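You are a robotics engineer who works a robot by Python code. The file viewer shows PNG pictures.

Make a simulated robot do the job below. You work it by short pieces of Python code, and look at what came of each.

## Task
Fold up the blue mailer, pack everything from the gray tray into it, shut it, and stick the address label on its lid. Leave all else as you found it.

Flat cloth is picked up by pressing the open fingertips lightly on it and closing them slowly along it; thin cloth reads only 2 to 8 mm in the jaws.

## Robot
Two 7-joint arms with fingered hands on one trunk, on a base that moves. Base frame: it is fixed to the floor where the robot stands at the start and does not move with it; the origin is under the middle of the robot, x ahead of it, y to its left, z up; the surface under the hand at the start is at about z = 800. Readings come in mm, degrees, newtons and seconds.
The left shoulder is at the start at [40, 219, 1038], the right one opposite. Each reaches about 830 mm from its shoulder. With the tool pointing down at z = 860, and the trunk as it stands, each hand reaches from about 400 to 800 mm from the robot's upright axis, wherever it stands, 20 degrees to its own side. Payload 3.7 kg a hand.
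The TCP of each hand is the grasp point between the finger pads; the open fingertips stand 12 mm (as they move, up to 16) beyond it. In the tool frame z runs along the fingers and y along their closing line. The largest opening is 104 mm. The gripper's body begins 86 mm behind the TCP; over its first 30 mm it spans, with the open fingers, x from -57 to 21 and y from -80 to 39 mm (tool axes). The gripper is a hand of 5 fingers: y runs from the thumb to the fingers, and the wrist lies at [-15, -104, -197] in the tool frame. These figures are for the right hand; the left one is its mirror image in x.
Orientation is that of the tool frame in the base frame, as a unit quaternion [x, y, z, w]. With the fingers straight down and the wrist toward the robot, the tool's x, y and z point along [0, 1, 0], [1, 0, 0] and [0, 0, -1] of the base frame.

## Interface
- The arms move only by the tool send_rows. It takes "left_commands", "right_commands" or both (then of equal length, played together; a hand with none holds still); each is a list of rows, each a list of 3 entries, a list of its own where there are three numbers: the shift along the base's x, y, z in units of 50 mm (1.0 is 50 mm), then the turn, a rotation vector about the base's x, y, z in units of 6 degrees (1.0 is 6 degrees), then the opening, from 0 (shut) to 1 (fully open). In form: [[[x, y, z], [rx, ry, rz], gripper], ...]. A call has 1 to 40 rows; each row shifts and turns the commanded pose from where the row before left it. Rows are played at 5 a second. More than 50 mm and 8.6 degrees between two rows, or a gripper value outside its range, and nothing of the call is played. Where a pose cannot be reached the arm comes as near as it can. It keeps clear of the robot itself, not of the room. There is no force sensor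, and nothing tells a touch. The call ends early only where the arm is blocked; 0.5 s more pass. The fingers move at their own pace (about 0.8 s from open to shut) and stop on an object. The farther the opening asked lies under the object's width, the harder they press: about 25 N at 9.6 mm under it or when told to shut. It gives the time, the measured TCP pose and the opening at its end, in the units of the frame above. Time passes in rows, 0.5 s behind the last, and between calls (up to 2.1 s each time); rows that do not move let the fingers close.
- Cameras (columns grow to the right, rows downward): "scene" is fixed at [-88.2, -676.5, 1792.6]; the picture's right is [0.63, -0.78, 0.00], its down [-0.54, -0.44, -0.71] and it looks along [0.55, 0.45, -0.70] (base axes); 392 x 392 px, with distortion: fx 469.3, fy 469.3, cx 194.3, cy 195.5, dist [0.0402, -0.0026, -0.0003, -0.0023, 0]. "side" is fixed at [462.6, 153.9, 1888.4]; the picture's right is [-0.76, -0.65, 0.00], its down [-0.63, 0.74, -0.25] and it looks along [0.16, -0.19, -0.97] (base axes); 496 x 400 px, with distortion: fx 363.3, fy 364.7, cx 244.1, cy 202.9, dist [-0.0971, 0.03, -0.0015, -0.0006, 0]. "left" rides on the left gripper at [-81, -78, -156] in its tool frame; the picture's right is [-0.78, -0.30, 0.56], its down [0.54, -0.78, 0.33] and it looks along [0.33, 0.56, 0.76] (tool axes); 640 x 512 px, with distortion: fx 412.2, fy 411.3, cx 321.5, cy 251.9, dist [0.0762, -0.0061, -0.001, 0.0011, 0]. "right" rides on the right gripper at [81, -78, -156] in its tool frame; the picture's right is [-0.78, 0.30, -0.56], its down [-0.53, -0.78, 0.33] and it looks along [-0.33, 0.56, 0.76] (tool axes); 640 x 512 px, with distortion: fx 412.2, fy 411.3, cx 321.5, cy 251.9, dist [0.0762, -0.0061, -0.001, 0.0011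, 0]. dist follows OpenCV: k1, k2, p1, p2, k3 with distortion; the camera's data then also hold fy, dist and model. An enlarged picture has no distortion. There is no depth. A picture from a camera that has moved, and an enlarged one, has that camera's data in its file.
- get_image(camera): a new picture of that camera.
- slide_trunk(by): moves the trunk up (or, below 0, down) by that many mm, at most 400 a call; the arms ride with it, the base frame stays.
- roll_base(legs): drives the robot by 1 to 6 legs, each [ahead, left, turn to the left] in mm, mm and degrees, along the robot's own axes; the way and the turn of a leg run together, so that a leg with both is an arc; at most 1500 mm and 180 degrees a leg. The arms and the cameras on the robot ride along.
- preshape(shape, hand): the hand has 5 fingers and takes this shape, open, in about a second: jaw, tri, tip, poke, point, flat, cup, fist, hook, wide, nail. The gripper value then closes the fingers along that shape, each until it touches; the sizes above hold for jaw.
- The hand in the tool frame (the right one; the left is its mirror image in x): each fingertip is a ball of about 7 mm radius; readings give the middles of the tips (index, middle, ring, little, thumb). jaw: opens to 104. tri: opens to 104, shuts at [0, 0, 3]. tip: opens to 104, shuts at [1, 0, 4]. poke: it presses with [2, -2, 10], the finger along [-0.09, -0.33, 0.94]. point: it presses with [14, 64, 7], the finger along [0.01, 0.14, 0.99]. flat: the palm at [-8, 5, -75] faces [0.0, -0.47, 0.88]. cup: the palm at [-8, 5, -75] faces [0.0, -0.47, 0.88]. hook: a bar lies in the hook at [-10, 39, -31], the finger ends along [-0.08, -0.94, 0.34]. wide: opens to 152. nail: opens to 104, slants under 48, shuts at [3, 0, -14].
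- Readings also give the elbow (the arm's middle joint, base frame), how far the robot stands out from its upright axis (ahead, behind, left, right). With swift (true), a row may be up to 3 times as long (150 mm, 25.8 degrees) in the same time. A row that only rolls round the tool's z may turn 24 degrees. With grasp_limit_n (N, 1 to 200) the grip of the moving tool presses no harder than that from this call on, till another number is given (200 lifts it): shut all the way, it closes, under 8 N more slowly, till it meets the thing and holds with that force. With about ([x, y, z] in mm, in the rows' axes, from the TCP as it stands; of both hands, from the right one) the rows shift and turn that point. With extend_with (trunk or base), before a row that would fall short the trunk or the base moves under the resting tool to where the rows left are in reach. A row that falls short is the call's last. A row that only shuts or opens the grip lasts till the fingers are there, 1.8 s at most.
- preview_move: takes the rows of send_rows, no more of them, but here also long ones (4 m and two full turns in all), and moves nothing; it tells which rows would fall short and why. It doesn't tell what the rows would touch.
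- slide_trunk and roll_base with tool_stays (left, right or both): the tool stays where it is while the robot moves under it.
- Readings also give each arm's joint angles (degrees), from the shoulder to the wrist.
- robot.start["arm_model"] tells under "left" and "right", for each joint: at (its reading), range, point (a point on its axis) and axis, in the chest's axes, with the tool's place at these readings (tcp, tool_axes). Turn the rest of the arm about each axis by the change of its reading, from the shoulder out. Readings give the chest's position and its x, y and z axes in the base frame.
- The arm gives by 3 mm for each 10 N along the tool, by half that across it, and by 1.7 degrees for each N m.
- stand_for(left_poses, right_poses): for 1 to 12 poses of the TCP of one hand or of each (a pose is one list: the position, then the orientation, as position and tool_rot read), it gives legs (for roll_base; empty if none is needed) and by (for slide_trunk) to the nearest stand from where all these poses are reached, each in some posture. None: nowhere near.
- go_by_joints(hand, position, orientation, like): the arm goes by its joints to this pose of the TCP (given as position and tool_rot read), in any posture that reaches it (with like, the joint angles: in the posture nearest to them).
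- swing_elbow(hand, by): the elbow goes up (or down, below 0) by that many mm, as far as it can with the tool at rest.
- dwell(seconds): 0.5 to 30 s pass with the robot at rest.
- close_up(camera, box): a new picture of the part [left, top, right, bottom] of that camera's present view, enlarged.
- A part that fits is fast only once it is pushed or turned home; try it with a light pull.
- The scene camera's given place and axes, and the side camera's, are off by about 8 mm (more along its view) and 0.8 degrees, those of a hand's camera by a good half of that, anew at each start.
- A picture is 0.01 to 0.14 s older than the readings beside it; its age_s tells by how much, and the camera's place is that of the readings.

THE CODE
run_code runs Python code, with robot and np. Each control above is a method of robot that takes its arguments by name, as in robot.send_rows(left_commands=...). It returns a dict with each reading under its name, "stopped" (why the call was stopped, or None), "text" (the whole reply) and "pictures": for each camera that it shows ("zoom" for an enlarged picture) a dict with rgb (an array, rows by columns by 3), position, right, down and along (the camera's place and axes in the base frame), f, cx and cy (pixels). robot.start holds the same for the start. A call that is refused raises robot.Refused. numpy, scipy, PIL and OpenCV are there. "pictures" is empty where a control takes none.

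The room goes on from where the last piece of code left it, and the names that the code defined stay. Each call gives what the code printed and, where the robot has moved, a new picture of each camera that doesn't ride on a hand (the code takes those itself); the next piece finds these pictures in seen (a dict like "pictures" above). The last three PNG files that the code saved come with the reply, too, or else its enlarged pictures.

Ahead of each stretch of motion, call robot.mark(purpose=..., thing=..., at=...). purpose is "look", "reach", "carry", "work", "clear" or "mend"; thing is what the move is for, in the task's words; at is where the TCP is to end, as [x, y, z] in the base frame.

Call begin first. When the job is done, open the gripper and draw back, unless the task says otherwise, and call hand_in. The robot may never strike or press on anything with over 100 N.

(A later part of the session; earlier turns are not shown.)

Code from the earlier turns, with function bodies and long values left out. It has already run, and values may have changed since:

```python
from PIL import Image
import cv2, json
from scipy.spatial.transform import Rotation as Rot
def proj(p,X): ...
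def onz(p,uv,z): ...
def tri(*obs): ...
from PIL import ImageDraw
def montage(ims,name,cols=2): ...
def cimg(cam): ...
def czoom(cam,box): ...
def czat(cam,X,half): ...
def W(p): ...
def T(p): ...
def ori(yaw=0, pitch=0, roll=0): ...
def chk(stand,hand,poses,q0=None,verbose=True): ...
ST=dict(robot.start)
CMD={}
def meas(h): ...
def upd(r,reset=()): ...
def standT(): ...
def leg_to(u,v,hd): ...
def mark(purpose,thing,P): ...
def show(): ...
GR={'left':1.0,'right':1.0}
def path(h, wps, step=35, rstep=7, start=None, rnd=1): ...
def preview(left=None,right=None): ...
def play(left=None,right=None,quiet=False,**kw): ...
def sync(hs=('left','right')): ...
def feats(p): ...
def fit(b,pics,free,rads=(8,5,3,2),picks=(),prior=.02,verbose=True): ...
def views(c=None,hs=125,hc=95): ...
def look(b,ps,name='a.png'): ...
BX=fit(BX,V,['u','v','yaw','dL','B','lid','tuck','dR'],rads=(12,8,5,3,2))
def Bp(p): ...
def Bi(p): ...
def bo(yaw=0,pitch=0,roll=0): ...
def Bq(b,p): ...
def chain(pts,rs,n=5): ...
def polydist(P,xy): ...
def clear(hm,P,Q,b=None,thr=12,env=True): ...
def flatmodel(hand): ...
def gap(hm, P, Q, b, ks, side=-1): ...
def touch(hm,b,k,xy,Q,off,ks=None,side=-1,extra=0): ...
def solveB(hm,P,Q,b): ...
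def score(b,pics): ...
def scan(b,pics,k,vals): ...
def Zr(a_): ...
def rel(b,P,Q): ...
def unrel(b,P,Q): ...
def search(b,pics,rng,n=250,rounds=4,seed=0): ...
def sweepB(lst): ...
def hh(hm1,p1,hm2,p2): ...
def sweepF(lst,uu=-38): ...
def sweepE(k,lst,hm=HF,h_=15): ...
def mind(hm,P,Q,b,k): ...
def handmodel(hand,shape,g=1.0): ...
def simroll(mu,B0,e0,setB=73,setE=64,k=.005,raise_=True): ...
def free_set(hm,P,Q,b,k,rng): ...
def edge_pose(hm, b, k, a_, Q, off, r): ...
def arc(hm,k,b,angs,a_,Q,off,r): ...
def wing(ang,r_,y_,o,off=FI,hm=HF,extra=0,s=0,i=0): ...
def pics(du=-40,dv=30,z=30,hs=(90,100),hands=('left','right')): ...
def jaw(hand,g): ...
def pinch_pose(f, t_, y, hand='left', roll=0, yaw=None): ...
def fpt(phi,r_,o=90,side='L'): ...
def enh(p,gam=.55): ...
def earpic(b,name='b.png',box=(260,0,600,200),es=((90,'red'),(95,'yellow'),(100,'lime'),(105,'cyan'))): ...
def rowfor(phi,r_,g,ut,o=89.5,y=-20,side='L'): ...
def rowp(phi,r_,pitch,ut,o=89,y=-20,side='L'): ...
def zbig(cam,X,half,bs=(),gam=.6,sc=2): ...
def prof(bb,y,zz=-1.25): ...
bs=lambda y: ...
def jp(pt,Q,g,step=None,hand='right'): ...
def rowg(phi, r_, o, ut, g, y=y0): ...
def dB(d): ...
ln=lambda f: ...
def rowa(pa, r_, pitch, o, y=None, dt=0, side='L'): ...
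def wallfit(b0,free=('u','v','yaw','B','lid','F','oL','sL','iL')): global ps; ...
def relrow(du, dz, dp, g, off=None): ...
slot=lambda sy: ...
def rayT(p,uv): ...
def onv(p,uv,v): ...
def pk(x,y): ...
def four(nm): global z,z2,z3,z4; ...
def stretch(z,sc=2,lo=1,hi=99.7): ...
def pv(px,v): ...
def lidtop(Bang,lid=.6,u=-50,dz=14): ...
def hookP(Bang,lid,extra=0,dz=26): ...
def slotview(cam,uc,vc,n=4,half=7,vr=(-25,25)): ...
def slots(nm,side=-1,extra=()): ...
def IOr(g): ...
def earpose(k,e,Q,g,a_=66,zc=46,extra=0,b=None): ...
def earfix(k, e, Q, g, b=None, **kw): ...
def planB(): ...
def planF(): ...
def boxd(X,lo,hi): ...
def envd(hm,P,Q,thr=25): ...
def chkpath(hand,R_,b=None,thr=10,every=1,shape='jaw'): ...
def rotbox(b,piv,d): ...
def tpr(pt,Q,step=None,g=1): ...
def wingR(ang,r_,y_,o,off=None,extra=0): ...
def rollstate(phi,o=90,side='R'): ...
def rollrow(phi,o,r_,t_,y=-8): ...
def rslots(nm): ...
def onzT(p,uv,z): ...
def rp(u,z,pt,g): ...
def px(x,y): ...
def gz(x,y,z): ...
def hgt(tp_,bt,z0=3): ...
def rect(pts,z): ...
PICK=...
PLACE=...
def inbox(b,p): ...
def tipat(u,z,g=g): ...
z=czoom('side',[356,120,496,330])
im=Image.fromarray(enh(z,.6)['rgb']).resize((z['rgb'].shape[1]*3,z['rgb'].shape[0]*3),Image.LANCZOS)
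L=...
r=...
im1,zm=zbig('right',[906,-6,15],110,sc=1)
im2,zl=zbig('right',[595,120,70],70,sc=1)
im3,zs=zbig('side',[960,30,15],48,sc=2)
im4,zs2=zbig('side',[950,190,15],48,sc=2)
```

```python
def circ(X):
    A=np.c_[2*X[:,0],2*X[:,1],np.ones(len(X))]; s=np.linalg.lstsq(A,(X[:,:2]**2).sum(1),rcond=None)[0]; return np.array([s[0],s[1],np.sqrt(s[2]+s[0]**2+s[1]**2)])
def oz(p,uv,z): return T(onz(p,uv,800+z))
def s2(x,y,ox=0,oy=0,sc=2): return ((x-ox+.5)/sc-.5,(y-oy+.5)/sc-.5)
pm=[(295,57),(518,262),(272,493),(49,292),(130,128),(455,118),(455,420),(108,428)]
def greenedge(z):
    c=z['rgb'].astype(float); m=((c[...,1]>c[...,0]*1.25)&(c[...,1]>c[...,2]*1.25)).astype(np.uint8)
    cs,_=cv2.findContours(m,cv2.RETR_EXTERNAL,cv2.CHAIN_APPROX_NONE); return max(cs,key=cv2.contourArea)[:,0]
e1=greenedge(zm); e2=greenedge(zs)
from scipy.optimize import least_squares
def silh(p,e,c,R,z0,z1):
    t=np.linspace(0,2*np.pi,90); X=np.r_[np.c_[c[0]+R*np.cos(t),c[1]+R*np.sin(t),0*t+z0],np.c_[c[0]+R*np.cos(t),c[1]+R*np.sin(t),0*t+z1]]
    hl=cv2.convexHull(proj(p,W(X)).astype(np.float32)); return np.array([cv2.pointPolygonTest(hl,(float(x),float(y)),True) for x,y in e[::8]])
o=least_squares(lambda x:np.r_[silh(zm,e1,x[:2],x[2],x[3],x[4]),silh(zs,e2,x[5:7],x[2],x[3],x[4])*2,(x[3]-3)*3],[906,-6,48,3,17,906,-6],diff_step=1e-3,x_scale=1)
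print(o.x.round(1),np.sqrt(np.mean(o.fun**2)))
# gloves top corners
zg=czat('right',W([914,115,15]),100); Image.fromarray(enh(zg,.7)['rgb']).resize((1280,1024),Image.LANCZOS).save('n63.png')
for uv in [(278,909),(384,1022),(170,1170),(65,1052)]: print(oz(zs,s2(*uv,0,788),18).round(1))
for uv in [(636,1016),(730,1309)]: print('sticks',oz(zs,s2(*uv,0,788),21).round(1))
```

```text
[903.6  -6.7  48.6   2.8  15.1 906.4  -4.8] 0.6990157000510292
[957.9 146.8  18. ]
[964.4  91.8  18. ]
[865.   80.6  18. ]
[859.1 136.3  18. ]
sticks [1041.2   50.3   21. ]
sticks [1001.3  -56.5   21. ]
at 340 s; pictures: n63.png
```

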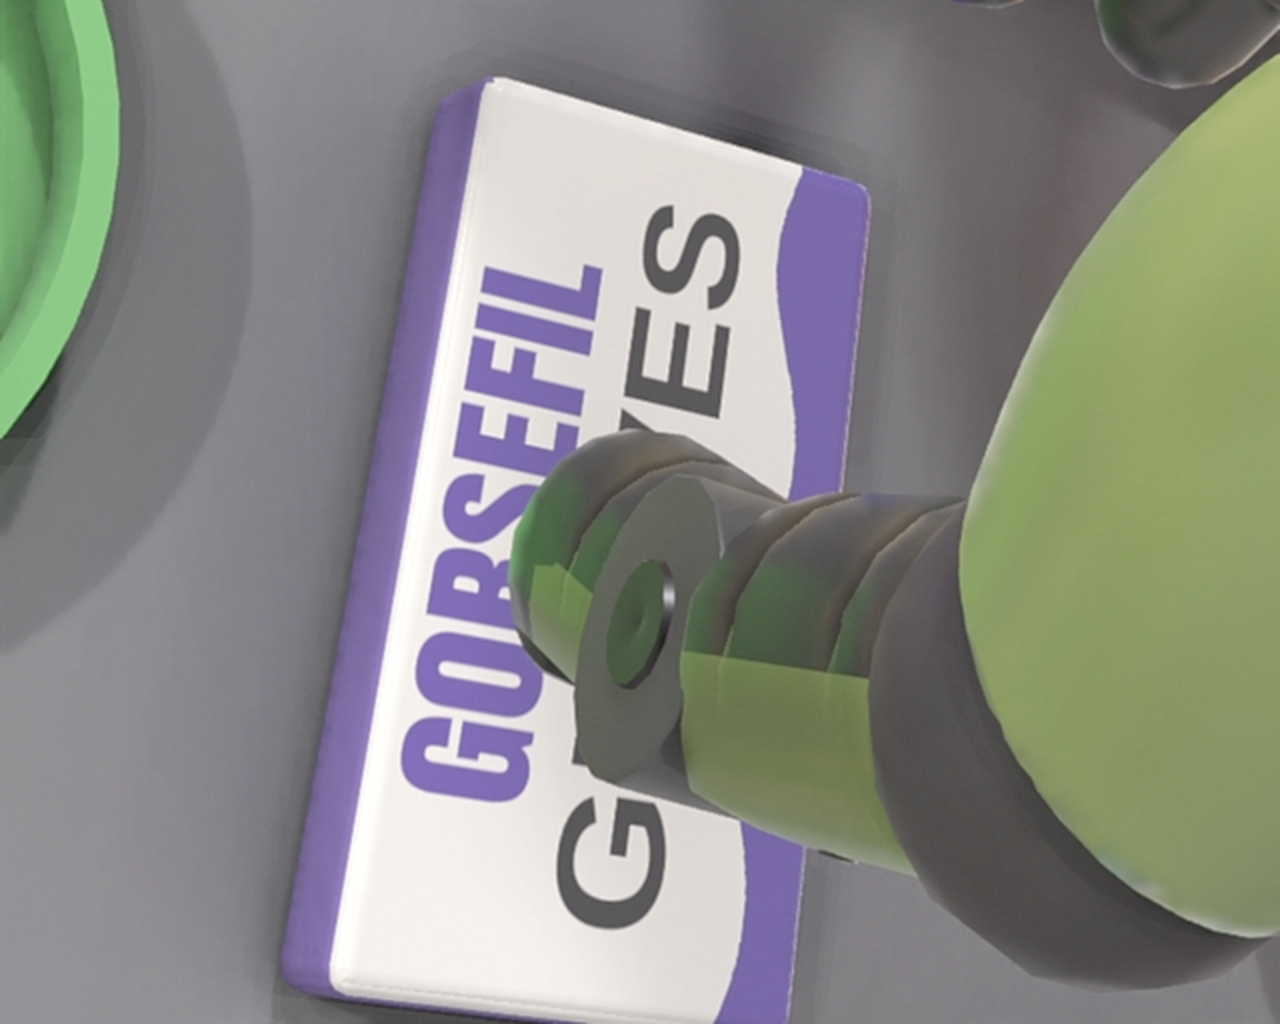

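```python
for a_,b_ in [((487,77),(170,1170)),((870,187),(65,1052)),((332,988),(384,1022))]:
    X,e=tri((zg,s2(*a_)),(zs,s2(*b_,0,788))); print(T(X).round(1),np.round(e,1),oz(zg,s2(*a_),18).round(1))
X,e=tri((zg,s2(284,975)),(zg,s2(284,975))) if False else (None,None)
print('bottom corner',[oz(zg,s2(284,980),z).round(1) for z in (2,4,6,8)])
Qs=ori(69.6); Ps=np.array([1019,-4,0.])-Qs.apply([-4,0,0])
R=path('right',[(Ps+[-25,12,115],ori(73),.42,35),(Ps+[0,0,62],Qs,.42,28)])
chkpath('right',R,thr=8); r=preview(right=R)
```

```text
[865.6  80.   16.7] [1. 1.] [866.1  78.4  18. ]
[859.3 135.8  17.1] [0.7 0.7] [859.6 134.5  18. ]
[963.8  90.7  18.1] [1.2 1.2] [963.6  89.4  18. ]
bottom corner [array([963.3,  90.9,   2. ]), array([963.4,  90.1,   4. ]), array([963.5,  89.2,   6. ]), array([963.6,  88.3,   8. ])]
[503.  98. 138.] [79.  0.  0.] 0.41 [] []
[530.  84. 127.] [76.  0.  0.] 0.41 [] []
[552.  72. 114.] [73.  0.  0.] 0.42 [] []
[564.  66.  97.] [72.  0.  0.] 0.42 [] []
[573.  62.  80.] [71.  0.  0.] 0.42 [] []
[581.  58.  62.] [70.  0.  0.] 0.42 [] []
preview 6 every row is in reach
right fingertips at the last pose, as now bent (base frame): [[307.0, -727.0, 858.0], [320.0, -738.0, 858.0], [333.0, -748.0, 861.0], [345.0, -756.0, 874.0], [275.0, -772.0, 859.0]]
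at 340 s; pictures: scene, side
```

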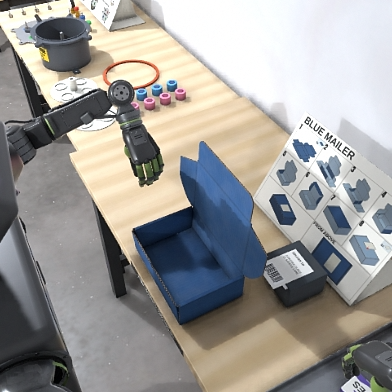

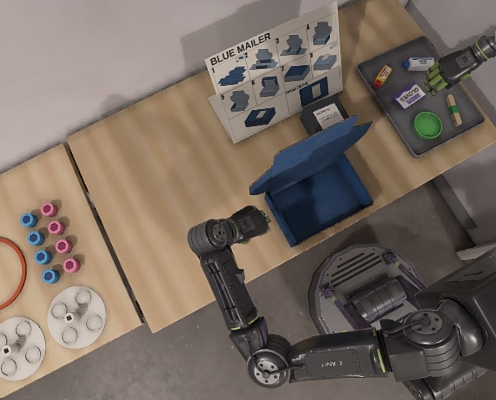

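```python
mark('reach','stir sticks in the gray tray',Ps+[0,0,15])
r=play(right=R)
RC1=cimg('right')
im,zst=zbig('right',[1020,-3,12],170,sc=2)
d=ImageDraw.Draw(im)
for p in [(1041.2,50.3,21),(1001.3,-56.5,21),(1021,-3,21)]:
    x,y=(proj(zst,W(p))+.5)*2; d.ellipse([x-4,y-4,x+4,y+4],outline='red')
montage([im,Image.fromarray(enh(RC1,.7)['rgb'])],'n64.png',2)
```

```text
left P [202.8 -59.5 150.2] ypr [-90.    0.1  -0.1] w 26.6 jaw dev [-0.6  0.3  0.4] 0.0deg q [35, 66, -20, 84, 106, -98, -78]
right P [1016.7   -7.9   61.6] ypr [69.8  0.1  0.1] w 41.8 jaw dev [-0.9 -0.2 -0.4] 0.2deg q [56, 61, -60, 64, 113, -74, -80]
stand [ 589.3 -485.6   -2.5  148.5] t 341.6
at 342 s; pictures: scene, side
```

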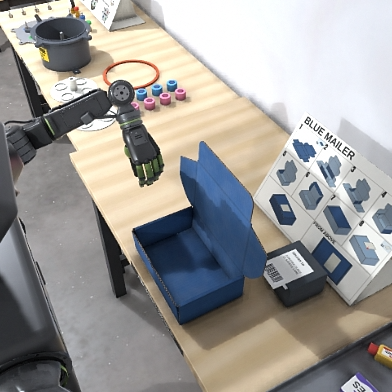

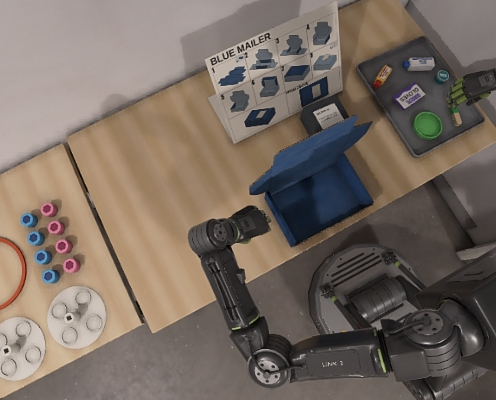

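```python
montage([im,Image.fromarray(enh(RC1,.7)['rgb'])],'n64b.png',1)
```

```text
at 342 s; pictures: none, as the robot has not moved
```

View /workdir/runs/start0/n64b.png

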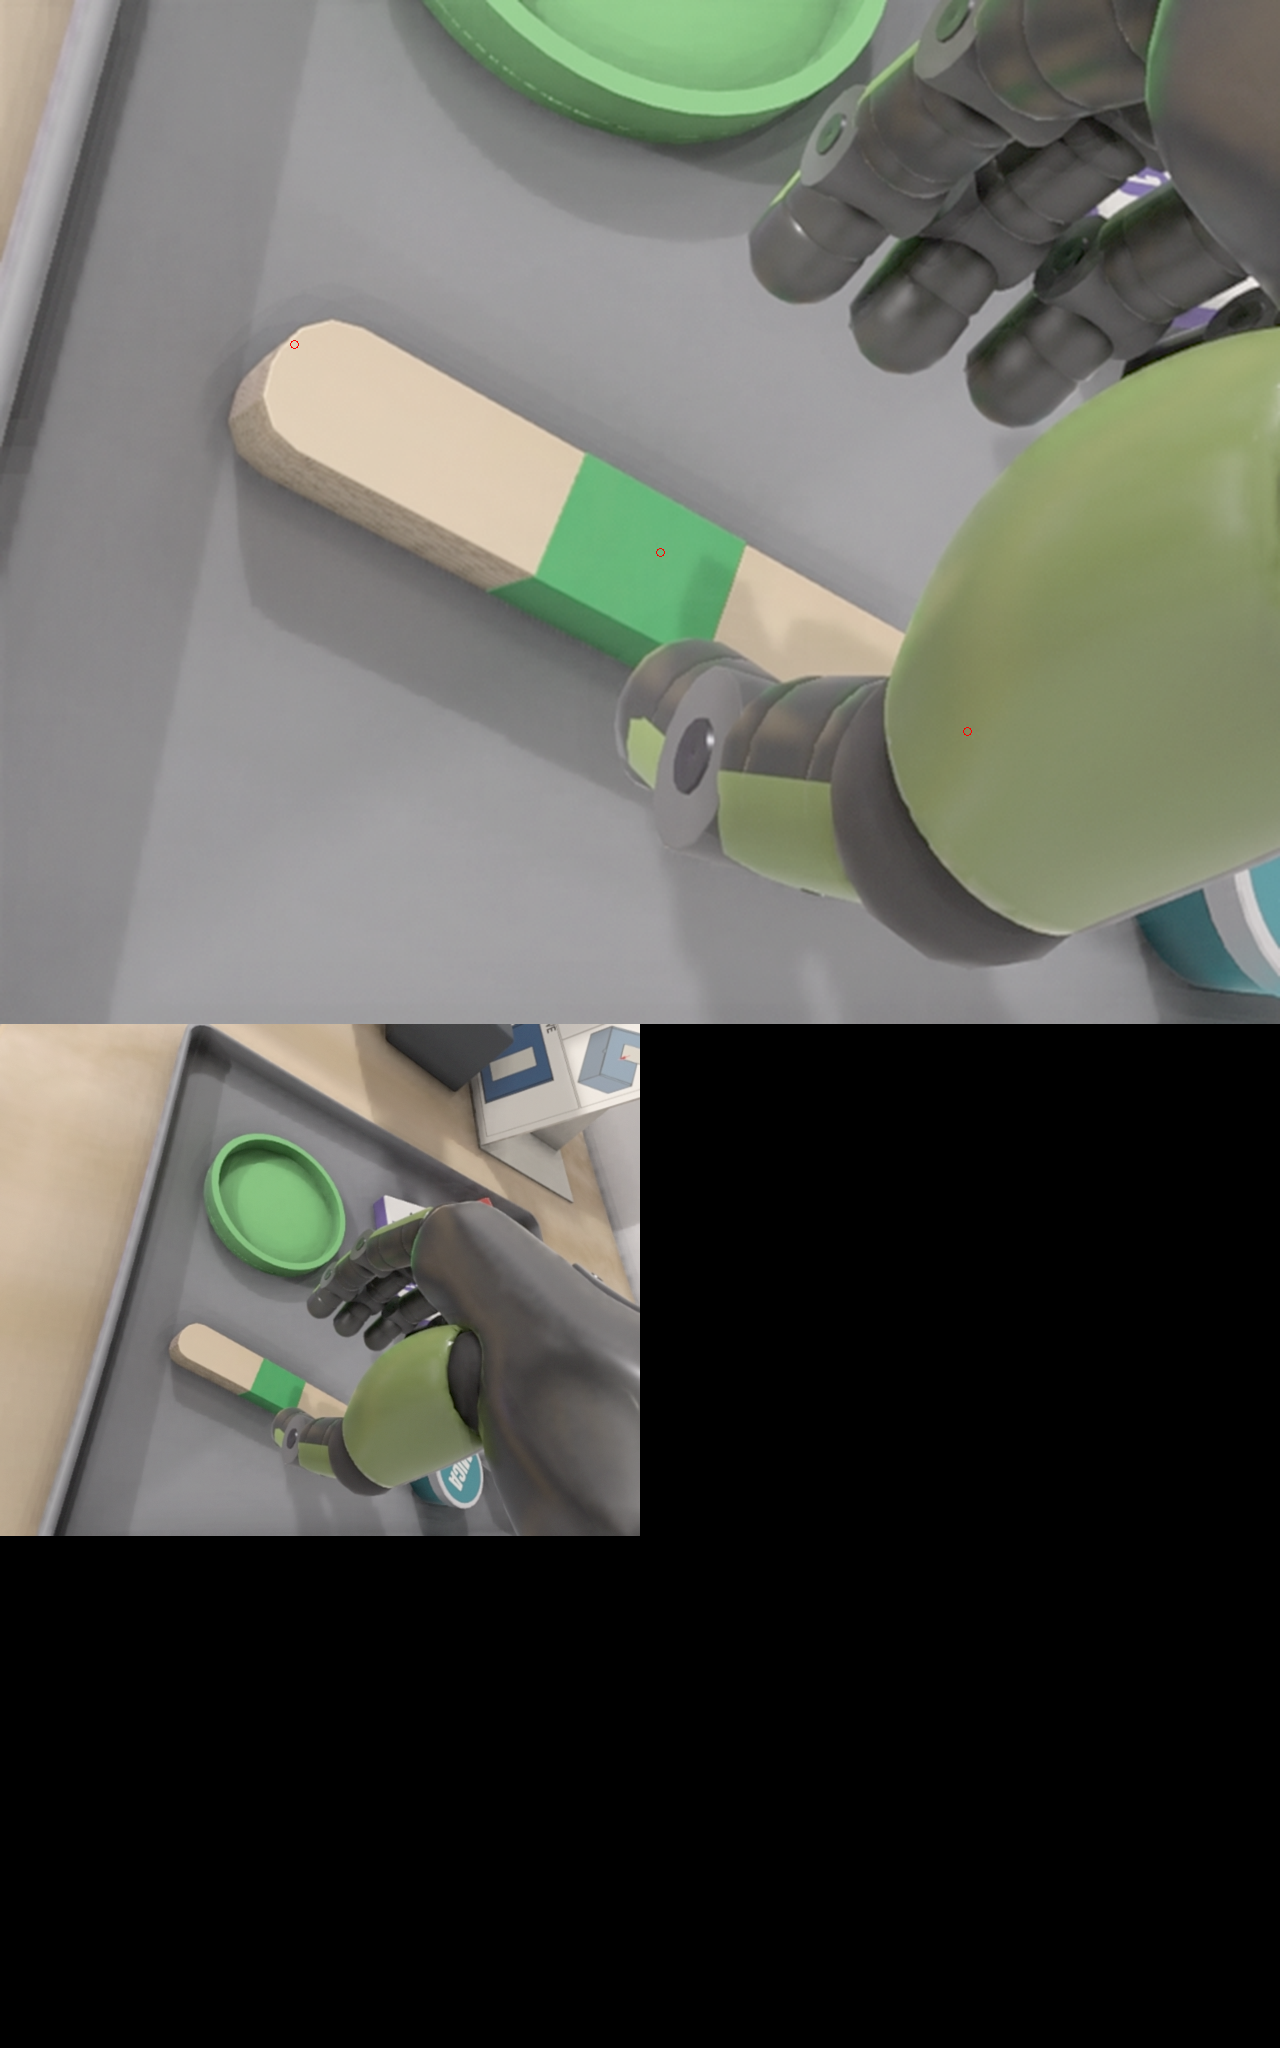

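```python
for a_,b_ in [((586,453),(665,1201)),((535,574),(716,1193)),((746,543),(640,1132))]:
    X,e=tri((zst,s2(*a_)),(zs,s2(*b_,0,788))); print(T(X).round(1),np.round(e,1),oz(zst,s2(*a_),19.5).round(1))
print([oz(zst,s2(488,590),z).round(1) for z in (2,3,4,5)])
ps=pics(0,0,60,(70,90),('left',))
b=fit(dict(BX),ps,['u','v','yaw','lid','dL','dR','tuck'],[3,2,1.5]) 
print(b if not isinstance(b,tuple) else b)
```

```text
[1008.5  -13.    18.2] [0.8 0.8] [1008.7  -14.5   19.5]
[1025.6  -19.1   18.5] [0.9 0.9] [1025.6  -20.5   19.5]
[1017.6   13.3   17.6] [0.4 0.4] [1017.9   11.7   19.5]
[array([1025.5,  -19.6,    2. ]), array([1025.7,  -20. ,    3. ]), array([1025.8,  -20.4,    4. ]), array([1026. ,  -20.8,    5. ])]
{'u': 434.0, 'v': -49.4, 'yaw': -1.3, 'lid': -0.8, 'dL': 9.1, 'dR': 1.9, 'tuck': 0.4} med res 0.39
{'F': 87.57550031030902, 'B': 87.70507634348866, 'lid': -0.8232274657322476, 'tuck': 0.4054650129187423, 'eBR': 90, 'eFR': 90, 'oR': 90, 'sR': 85, 'iR': 94, 'dR': 1.9079216052531356, 'eBL': 93, 'eFL': 91, 'oL': 90.31736971029466, 'sL': 89, 'iL': 90, 'dL': 9.144964725812383, 'u': 434.04037055176104, 'v': -49.37629973735042, 'yaw': -1.3355923795737576, 'z': 0, 'rx': 0, 'ry': 0}
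at 342 s; pictures: 1238_zoom.png, 1239_zoom.png
```

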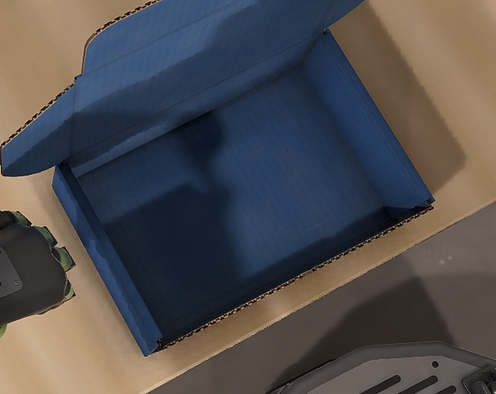

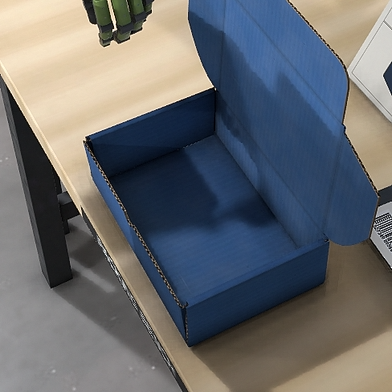

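```python
BX.update(b)
def spl(hand,wps,step=38,rstep=7,start=None,ease=(True,True)):
    # smooth path through corner points (quadratic corner rounding), wps: (P,Q,g,r) r=corner radius
    cur=start or (CMD[hand][0],CMD[hand][1],GR[hand]); pts=[np.array(cur[0],float)]+[np.array(w[0],float) for w in wps]
    Qs_=[cur[1]]; gs=[cur[2]]
    for w in wps: Qs_.append(w[1] if w[1] is not None else Qs_[-1]); gs.append(w[2] if w[2] is not None else gs[-1])
    D=[(pts[0],0.)]
    for i in range(1,len(pts)):
        if i==len(pts)-1: D.append((pts[i],float(i))); break
        r_=wps[i-1][3] if len(wps[i-1])>3 else 30
        l0=np.linalg.norm(pts[i]-pts[i-1]); l1=np.linalg.norm(pts[i+1]-pts[i]); f0=min(r_/max(l0,1e-6),.5 if i>1 else .9); f1=min(r_/max(l1,1e-6),.5 if i<len(pts)-2 else .9)
        A_=pts[i]+(pts[i-1]-pts[i])*f0; C_=pts[i]+(pts[i+1]-pts[i])*f1
        for t in np.linspace(0,1,12): D.append(((1-t)**2*A_+2*t*(1-t)*pts[i]+t*t*C_,(1-t)**2*(i-f0)+2*t*(1-t)*i+t*t*(i+f1)))
    from scipy.spatial.transform import Slerp
    sl=Slerp(np.arange(len(pts)),Rot.concatenate(Qs_))
    X=np.array([d[0] for d in D]); tt=np.array([d[1] for d in D]); tf=np.linspace(0,len(D)-1,len(D)*20)
    X=np.c_[[np.interp(tf,np.arange(len(D)),X[:,k]) for k in range(3)]].T; tt=np.interp(tf,np.arange(len(D)),tt); QQ=sl(np.clip(tt,0,len(pts)-1))
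    ds=np.linalg.norm(np.diff(X,axis=0),axis=1); s=np.r_[0,np.cumsum(ds)]; sm=(s[1:]+s[:-1])/2
    v=np.full(len(ds),float(step))
    if ease[0]: v=np.minimum(v,12+.5*sm)
    if ease[1]: v=np.minimum(v,7+.45*(s[-1]-sm))
    c=np.r_[0,np.cumsum(np.maximum(ds/v,np.degrees((QQ[1:]*QQ[:-1].inv()).magnitude())/rstep)+1e-9)]
    n=max(1,int(np.ceil(c[-1]))); k=np.linspace(0,c[-1],n+1)[1:]
    Xo=np.c_[[np.interp(k,c,X[:,j]) for j in range(3)]].T; to=np.clip(np.interp(k,c,tt),0,len(pts)-1)
    return [(Xo[i],sl(to[i]),float(np.interp(to[i],np.arange(len(pts)),gs))) for i in range(n)]
Qs=ori(70); OFS=np.array([-2.,0,0]); Pg=np.array([1021.6,-3.5,16.])-Qs.apply(OFS)
R1=spl('right',[(Pg,Qs,.42)],step=22,ease=(False,True)); R1+=[(Pg,Qs,0.)]
Qp=bo(90); Pp=Bp([-3,-8,16.5])-Qp.apply(OFS)
R2=spl('right',[(Pg+[0,0,95],Qs,0,60),(Bp([190,-10,125]),Qp,0,60),(Pp*[1,1,0]+[0,0,125],Qp,0,35),(Pp,Qp,0)],step=42,start=(Pg,Qs,0))
chkpath('right',R1,thr=12); print(); chkpath('right',[(p,q,.17) for p,q,g in R2],thr=20)
r=preview(right=R1+R2)
```

```text
[584.  56.  45.] [70.  0.  0.] 0.42 [] ['thumb/tray 9']
[585.  57.  32.] [70.  0.  0.] 0.42 [] ['thumb/tray -5']
[585.  57.  23.] [70.  0.  0.] 0.42 ['index/table 12', 'middle/table 12', 'thumb/table 11'] ['thumb/tray -8']
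[586.  58.  16.] [70.  0.  0.] 0.42 ['index/table 5', 'middle/table 5', 'ring/table 9', 'thumb/table 4'] ['thumb/tray -9']
[586.  58.  16.] [70.  0.  0.] 0.0 ['index/table 5', 'middle/table 5', 'ring/table 9', 'thumb/table 4'] ['thumb/tray -9']

[586.  58.  31.] [70.  0.  0.] 0.17 ['thumb/table 20'] ['thumb/tray -5']
[585.  58.  55.] [70.  0.  0.] 0.17 [] ['thumb/tray 19']
[575.  56.  91.] [70.  0.  0.] 0.17 [] []
[542.  50. 111.] [72.  0.  0.] 0.17 [] []
[501.  43. 114.] [74.  0.  0.] 0.17 [] []
[461.  36. 115.] [76.  0.  0.] 0.17 [] []
[421.  30. 117.] [78.  0.  0.] 0.17 [] []
[381.  23. 118.] [80.  0.  0.] 0.17 [] []
[341.  16. 120.] [82.  0.  0.] 0.17 [] []
[301.   9. 121.] [83.  0.  0.] 0.17 [] []
[260.   2. 123.] [85.  0.  0.] 0.17 [] []
[220.  -4. 124.] [87.  0.  0.] 0.17 [] []
[180.  -8. 125.] [89.  0.  0.] 0.17 [] []
[139. -10. 125.] [89.  0.  0.] 0.17 [] []
[ 98. -10. 125.] [89.  0.  0.] 0.17 [] []
[ 57. -10. 125.] [89.  0.  0.] 0.17 [] []
[ 17. -10. 123.] [89.  0.  0.] 0.17 [] []
[ -3. -10.  90.] [89.  0.  0.] 0.17 [] []
[ -3. -10.  59.] [89.  0.  0.] 0.17 [] []
[ -3. -10.  38.] [89.  0.  0.] 0.17 [] []
[ -3. -10.  25.] [89.  0.  0.] 0.17 ['index/floor+ 12', 'middle/floor+ 12', 'ring/floor+ 16', 'thumb/floor+ 11', 'index/table 14', 'middle/table 14', 'ring/table 18', 'thumb/table 14'] []
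[ -3. -10.  16.] [89.  0.  0.] 0.17 ['index/floor+ 3', 'middle/floor+ 3', 'ring/floor+ 7', 'thumb/floor+ 2', 'index/table 6', 'middle/table 6', 'ring/table 10', 'thumb/table 5'] []
preview 27 every row is in reach
right fingertips at the last pose, as now bent (base frame): [[463.0, -157.0, 812.0], [479.0, -165.0, 812.0], [495.0, -170.0, 815.0], [509.0, -174.0, 828.0], [448.0, -213.0, 813.0]]
at 342 s; pictures: scene, side
```

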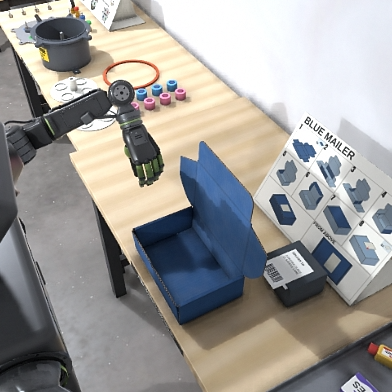

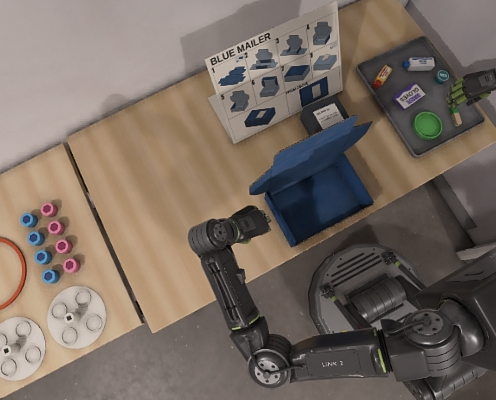

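```python
r=play(right=R1,grasp_limit_n=15)
w=ST['right_gripper_width']; print(ST['right_fingertips'])
if not r.get('stopped') and 11<w<24:
    mark('carry','stir sticks',Pp)
    r=play(right=R2)
    ps=pics(0,0,20,(60,80),('right',))
    montage([Image.fromarray(enh(p,.6)['rgb']) for p in ps],'n65.png',3)
```

```text
left P [202.4 -59.6 150. ] ypr [-90.    0.1  -0.1] w 26.6 jaw dev [-1.   0.1  0.2] 0.0deg q [35, 66, -20, 84, 106, -98, -78]
right P [1020.5   -6.2   17.3] ypr [69.8 -0.1  0.2] w 26.2 jaw dev [-0.4 -0.8  1.3] 0.3deg q [54, 57, -62, 57, 114, -71, -86]
stand [ 589.3 -485.6   -2.5  148.2] t 343.4
[[5.7, 19.7, 3.9], [-10.7, 19.3, 3.8], [-29.1, 19.3, -0.2], [-42.1, 23.8, -11.9], [-0.4, -22.7, 2.2]]
at 344 s; pictures: scene, side
```

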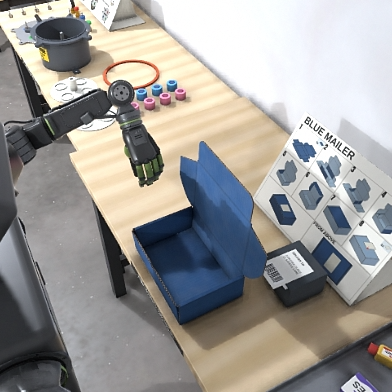

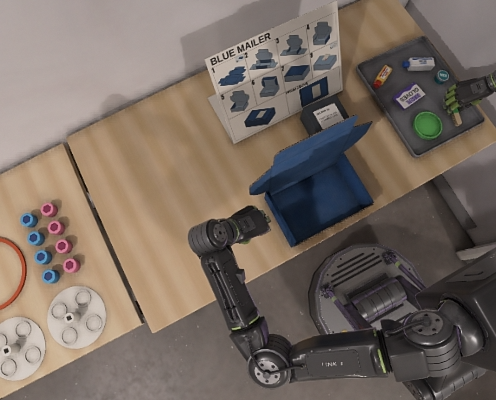

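```python
print(r['text'][:1500])
im,z_=zbig('right',[1021,-3,12],110,sc=2); im.save('n66.png')
r2=robot.get_image(camera='right'); print({k:v for k,v in r2.items() if k not in('pictures','text')})
```

```text
time_s: 343.4
left_position: [539.9, 27.1, 950.0]
left_tool_rot: [0.983, -0.184, -0.001, 0.001]
left_gripper_width: 26.6
left_shape: jaw
left_fingertips: [[-5.5, 19.5, 4.5], [11.2, 20.1, 3.3], [28.1, 20.1, 0.1], [43.4, 22.1, -12.0], [0.0, -20.6, 2.9]]
left_joint angles: [34.8, 66.0, -20.5, 83.7, 105.5, -97.8, -78.0]
left_elbow: [324.0, 231.6, 1087.1]
right_position: [293.4, -754.8, 817.3]
right_tool_rot: [0.354, 0.935, 0.0, -0.002]
right_gripper_width: 26.2
right_shape: jaw
right_fingertips: [[5.7, 19.7, 3.9], [-10.7, 19.3, 3.8], [-29.1, 19.3, -0.2], [-42.1, 23.8, -11.9], [-0.4, -22.7, 2.2]]
right_joint angles: [54.0, 57.3, -62.3, 57.1, 114.1, -70.9, -86.2]
right_elbow: [-11.5, -701.1, 1083.9]
right joints allow a turn about the tool's z of: [50.0, -40.0]
trunk travel left (down, up): [-424.0, 47.0]
robot x, y, heading: [2.7, -179.2, -23.7]
stands out: [565.0, 327.0, 578.0, 570.0]
chest position: [1.0, -181.9, 1186.2]
chest axes: [[0.9165, -0.4001, -0.0015], [0.4001, 0.9165, -0.0002], [0.0014, -0.0004, 1.0]]
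{'stopped': None, 'taken': ''}
at 344 s; pictures: n66.png
```

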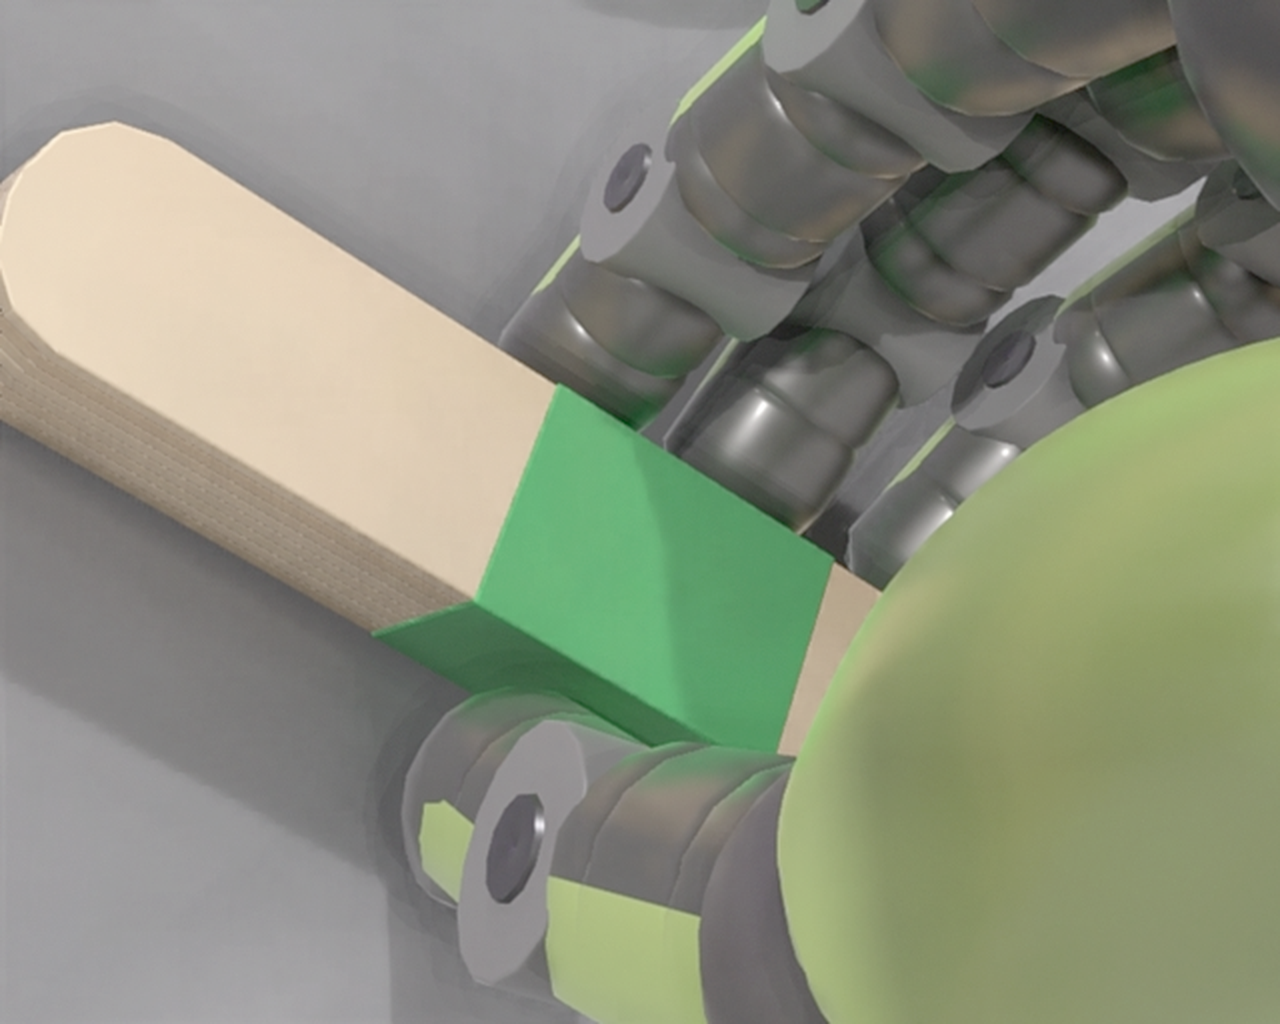

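```python
Pg2=Pg+[0,0,2.5]
mark('reach','stir sticks in the gray tray',Pg2)
r=play(right=[(Pg2,Qs,0.),(Pg2,Qs,0.)])
print(ST['right_fingertips'])
im,z_=zbig('right',[1021,-3,12],110,sc=1); im.save('n67.png')
```

```text
left P [202.4 -59.4 150. ] ypr [-90.    0.1  -0.1] w 26.6 jaw dev [-1.   0.3  0.2] 0.0deg q [35, 66, -20, 84, 106, -98, -78]
right P [1020.6   -5.    17.6] ypr [69.8 -0.1  0.2] w 8.5 jaw dev [-0.3  0.4 -0.9] 0.3deg q [54, 57, -62, 57, 114, -71, -86]
stand [ 589.3 -485.6   -2.5  148.2] t 345.4
[[7.2, 12.5, 3.9], [-11.1, 11.2, 3.0], [-27.1, 10.0, -0.5], [-43.3, 7.8, -11.9], [1.1, -15.7, 3.2]]
at 345 s; pictures: scene, side, n67.png
```

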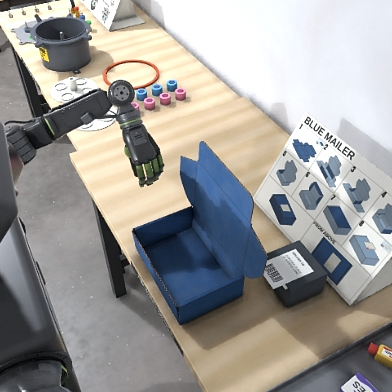

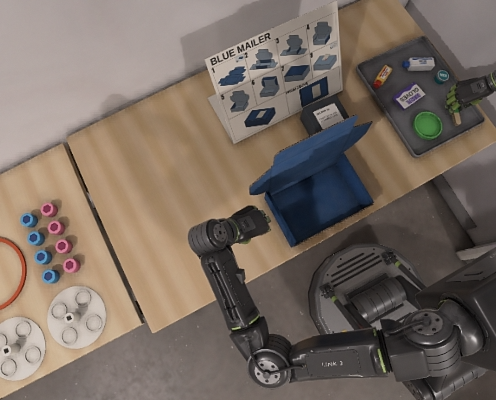

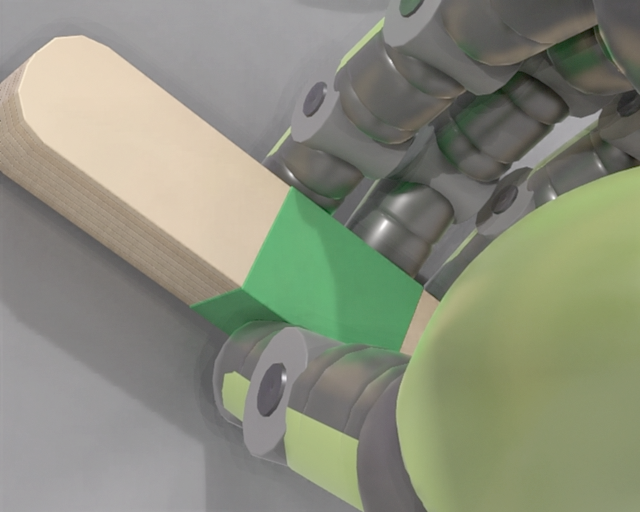

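```python
A_=oz(z_,(290,186),18.5);B_=oz(z_,(243,287),18.5);C_=oz(z_,(421,285),18.5);E_=oz(z_,(33,50),18.5)
P0,Q0=meas('right'); c=(B_+C_)/2; d=C_-A_; print(A_,B_,C_,E_,c,np.degrees(np.arctan2(d[1],d[0])),np.degrees(np.arctan2(*(c-E_)[1::-1])),Q0.inv().apply(c-P0))
print([oz(z_,(191,305),zz).round(1) for zz in (2,4,6)])
```

```text
[1008.10461745  -12.49621494   18.5       ] [1024.59625424  -19.84074535   18.5       ] [1019.84913292   12.55776611   18.5       ] [996.29150102 -55.23233174  18.5       ] [1022.22269358   -3.64148962   18.5       ] 64.88429916816752 63.31444771149616 [-1.83540158 -1.08272475 -0.90534094]
[array([1024.5,  -19.7,    2. ]), array([1025. ,  -20.7,    4. ]), array([1025.4,  -21.7,    6. ])]
at 345 s; pictures: none, as the robot has not moved
```

```python
Qp=bo(95); Pp=Bp([-3,-8,17])-Qp.apply([-1.8,-1.1,0])
R2=spl('right',[(Pg+[0,0,95],Qs,0,60),(Bp([190,-10,125]),Qp,0,60),(Pp*[1,1,0]+[0,0,125],Qp,0,35),(Pp,Qp,0)],step=42)
chkpath('right',[(p,q,.17) for p,q,g in R2[-10:]],thr=12)
pv=preview(right=R2)
if 'every row' in pv['text']:
    mark('carry','stir sticks',Pp)
    r=play(right=R2)
    ps=pics(0,0,20,(60,80),('right',))
    montage([Image.fromarray(enh(p,.6)['rgb']) for p in ps],'n65.png',3)
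```

```text
[178.  -8. 125.] [94.  0.  0.] 0.17 [] []
[138. -10. 125.] [94.  0.  0.] 0.17 [] []
[ 97. -10. 125.] [94.  0.  0.] 0.17 [] []
[ 56. -10. 125.] [94.  0.  0.] 0.17 [] []
[ 16. -10. 123.] [94.  0.  0.] 0.17 [] []
[ -4. -10.  91.] [94.  0.  0.] 0.17 [] []
[ -4. -10.  59.] [94.  0.  0.] 0.17 [] []
[ -4. -10.  39.] [94.  0.  0.] 0.17 [] []
[ -4. -10.  26.] [94.  0.  0.] 0.17 ['thumb/floor+ 12'] []
[ -4. -10.  17.] [94.  0.  0.] 0.17 ['index/floor+ 4', 'middle/floor+ 4', 'ring/floor+ 8', 'thumb/floor+ 3', 'index/table 6', 'middle/table 6', 'ring/table 10', 'thumb/table 6'] []
preview 22 every row is in reach
right fingertips at the last pose, as now bent (base frame): [[455.0, -172.0, 813.0], [472.0, -178.0, 813.0], [487.0, -184.0, 817.0], [502.0, -191.0, 829.0], [453.0, -200.0, 814.0]]
left P [200.7 -59.4 148.9] ypr [-90.    0.1  -0.1] w 26.6 jaw dev [-2.7  0.3 -0.9] 0.0deg q [35, 66, -20, 84, 106, -98, -78]
right P [429.8 -58.4  16.3] ypr [93.7  0.1  0. ] w 8.4 jaw dev [-0.1  0.8 -0.7] 0.1deg q [64, -2, -86, 67, 85, -52, -34]
stand [ 589.3 -485.6   -2.5  147.7] t 350.7
at 351 s; pictures: scene, side, n65.png
```

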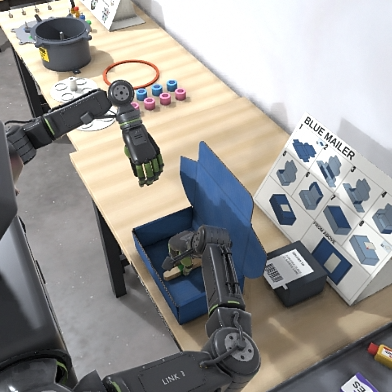

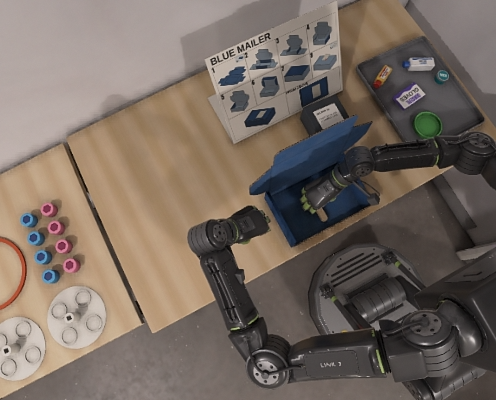

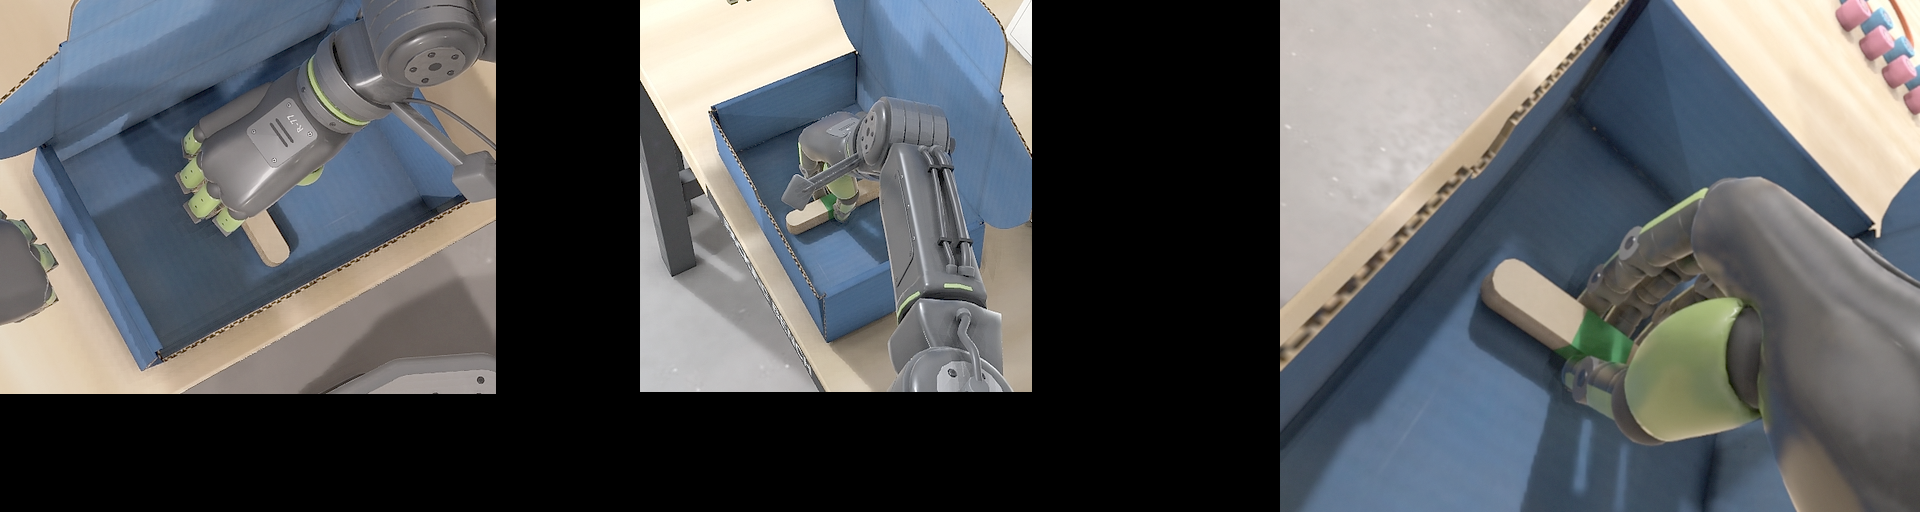

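```python
bR=fit(dict(BX),[ps[2]],['u','v','yaw'],[4,3,2])
bS=fit(dict(BX),ps[:2],['u','v','yaw','lid'],[3,2,1.5])
e3=greenedge(RC1)
o=least_squares(lambda x:np.r_[silh(RC1,e3,x[:2],x[2],x[3],x[4])*3,silh(zm,e1,x[:2],x[2],x[3],x[4]),(x[2]-48.6)*5],[904,-6,48.6,3,15],diff_step=1e-3,loss='soft_l1'); print(o.x.round(1),np.median(np.abs(o.fun)))
for yw in (25,30,35,40):
    Q=bo(yw); P=Bp([-65,-2,15.5])-Q.apply([-2.5,0,0]); print(yw,clear(jaw('right',1),P,Q,BX,thr=14,env=False)); chk(standT(),'right',[('pl',(P,Q))],q0=np.array([58,-20,-88,62,23,-74,73.]))
Qm=ori(35); Pm=np.array([904.5,-6,0.])-Qm.apply([-2.5,0,0])
Ro=[(Pp+[0,0,1],Qp,.36)]
R3=spl('right',[(Pp*[1,1,0]+[0,0,122],Qp,.4,35),(Bp([190,-10,122]),bo(80),.7,60),(Pm+[0,0,112],Qm,1,60),(Pm+[0,0,42],Qm,1)],step=42,start=Ro[-1])
chkpath('right',Ro+R3,thr=12); pv=preview(right=Ro+R3)
```

```text
{'u': 432.3, 'v': -48.9, 'yaw': -1.2} med res 0.57
{'u': 433.5, 'v': -49.3, 'yaw': -1.4, 'lid': -0.9} med res 0.29
[903.9  -6.9  48.3   4.   16.4] 0.5091214339421404
25 ['index/floor+ 2', 'middle/floor+ 2', 'ring/floor+ 6', 'thumb/floor+ 2', 'little/B+ 12']
right pl err 0.0 margin 6 [ 58. -17. -88.  68.  24. -71.  65.] elbow [ 291. -108. -157.] wrist [ 335.  182. -173.]
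30 ['index/floor+ 2', 'middle/floor+ 2', 'ring/floor+ 6', 'thumb/floor+ 2', 'little/B+ 11']
right pl err 0.0 margin 8 [ 58. -15. -88.  69.  26. -68.  60.] elbow [ 294. -115. -157.] wrist [ 340.  174. -173.]
35 ['index/floor+ 2', 'middle/floor+ 2', 'ring/floor+ 6', 'thumb/floor+ 2', 'little/B+ 11', 'index/eBL+ 12', 'index/iL- 10']
right pl err 0.0 margin 9 [ 58. -14. -87.  70.  28. -65.  54.] elbow [ 296. -122. -157.] wrist [ 346.  167. -173.]
40 ['index/floor+ 2', 'middle/floor+ 2', 'ring/floor+ 6', 'thumb/floor+ 2', 'little/B+ 11', 'index/eBL+ 9', 'index/iL- 7']
right pl err 0.0 margin 10 [ 58. -13. -87.  70.  31. -62.  48.] elbow [ 299. -127. -157.] wrist [ 353.  161. -173.]
[ -4. -10.  18.] [94.  0.  0.] 0.36 ['index/floor+ 4', 'middle/floor+ 4', 'ring/floor+ 8', 'thumb/floor+ 4', 'index/table 7', 'middle/table 7', 'ring/table 11', 'thumb/table 6'] []
[ -4. -10.  33.] [94.  0.  0.] 0.37 [] []
[ -4. -10.  57.] [94.  0.  0.] 0.38 [] []
[ -3. -10.  95.] [94.  0.  0.] 0.39 [] []
[ 23. -10. 121.] [92.  0.  0.] 0.44 [] []
[ 64. -10. 122.] [88.  0.  0.] 0.5 [] []
[105. -10. 122.] [85.  0.  0.] 0.57 [] []
[145. -10. 122.] [82.  0.  0.] 0.63 [] []
[186.  -7. 122.] [79.  0.  0.] 0.69 [] []
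[224.  -2. 121.] [73.  0.  0.] 0.74 [] []
[264.   7. 119.] [67.  0.  0.] 0.78 [] []
[304.  16. 118.] [61.  0.  0.] 0.82 [] []
[344.  25. 116.] [54.  0.  0.] 0.87 [] []
[383.  34. 115.] [48.  0.  0.] 0.91 [] []
[421.  42. 113.] [42.  0.  0.] 0.95 [] []
[441.  47. 106.] [35.  0.  0.] 1.0 [] []
[462.  52.  83.] [35.  0.  0.] 1.0 [] []
[467.  53.  64.] [35.  0.  0.] 1.0 [] []
[467.  53.  51.] [35.  0.  0.] 1.0 [] ['thumb/tray 14']
[467.  53.  42.] [35.  0.  0.] 1.0 [] ['thumb/tray 6']
preview 20 every row is in reach
right fingertips at the last pose, as now bent (base frame): [[346.0, -635.0, 838.0], [349.0, -652.0, 838.0], [352.0, -669.0, 842.0], [354.0, -684.0, 854.0], [320.0, -648.0, 838.0]]
at 351 s; pictures: scene, side
```

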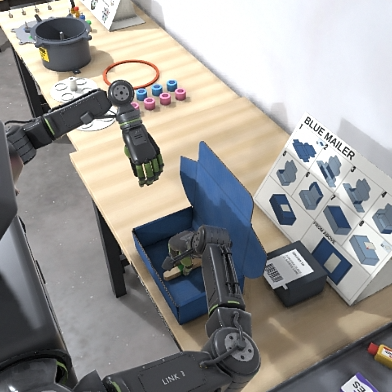

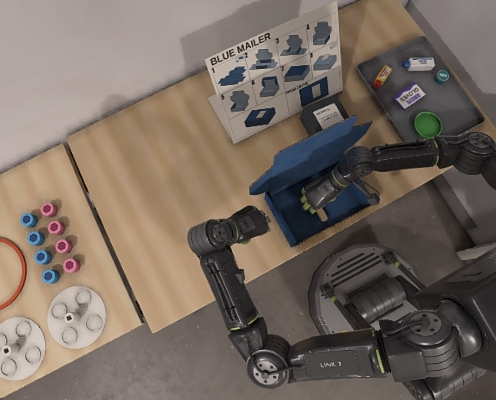

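```python
BX.update(u=433.5,v=-49.2,yaw=-1.3)
Pm=np.array([904,-6.7,0.])-Qm.apply([-2.5,0,0])
Ro=[(Pp,Qp,.36)]
R3=spl('right',[(Pp*[1,1,0]+[0,0,122],Qp,.4,35),(Bp([190,-10,122]),bo(76),.7,60),(Pm+[-10,0,112],ori(39),1,60),(Pm+[0,0,42],Qm,1)],step=42,start=Ro[-1])
mark('clear','stir sticks',R3[3][0]); r=play(right=Ro+R3[:4],quiet=True) if False else None
mark('reach','mould in the gray tray',Pm+[0,0,18])
r=play(right=Ro+R3)
print(ST['right_fingertips'])
RC2=cimg('right'); im,z_=zbig('right',[904,-6,15],190,sc=2)
montage([im,zbig('side',Bp([0,0,10]),55,sc=1)[0]],'n68.png',1) if False else im.save('n68.png')
zbig('side',Bp([0,0,10]),55,sc=2)[0].save('n69.png')
```

```text
left P [203.  -59.7 149.9] ypr [-90.    0.2  -0.2] w 26.6 jaw dev [-0.4  0.   0.1] 0.1deg q [34, 66, -20, 84, 105, -98, -78]
right P [903.3  -8.1  42.6] ypr [34.9 -0.2  0.1] w 102.0 jaw dev [1.4 0.1 0.6] 0.3deg q [60, 66, -79, 98, 80, -38, -7]
stand [ 589.3 -485.6   -2.5  150.7] t 356.0
[[5.4, 59.0, 3.7], [-10.8, 59.1, 4.8], [-26.9, 59.9, 0.5], [-42.5, 53.7, -18.2], [0.2, -59.5, 2.9]]
at 356 s; pictures: scene, side, n68.png, n69.png
```

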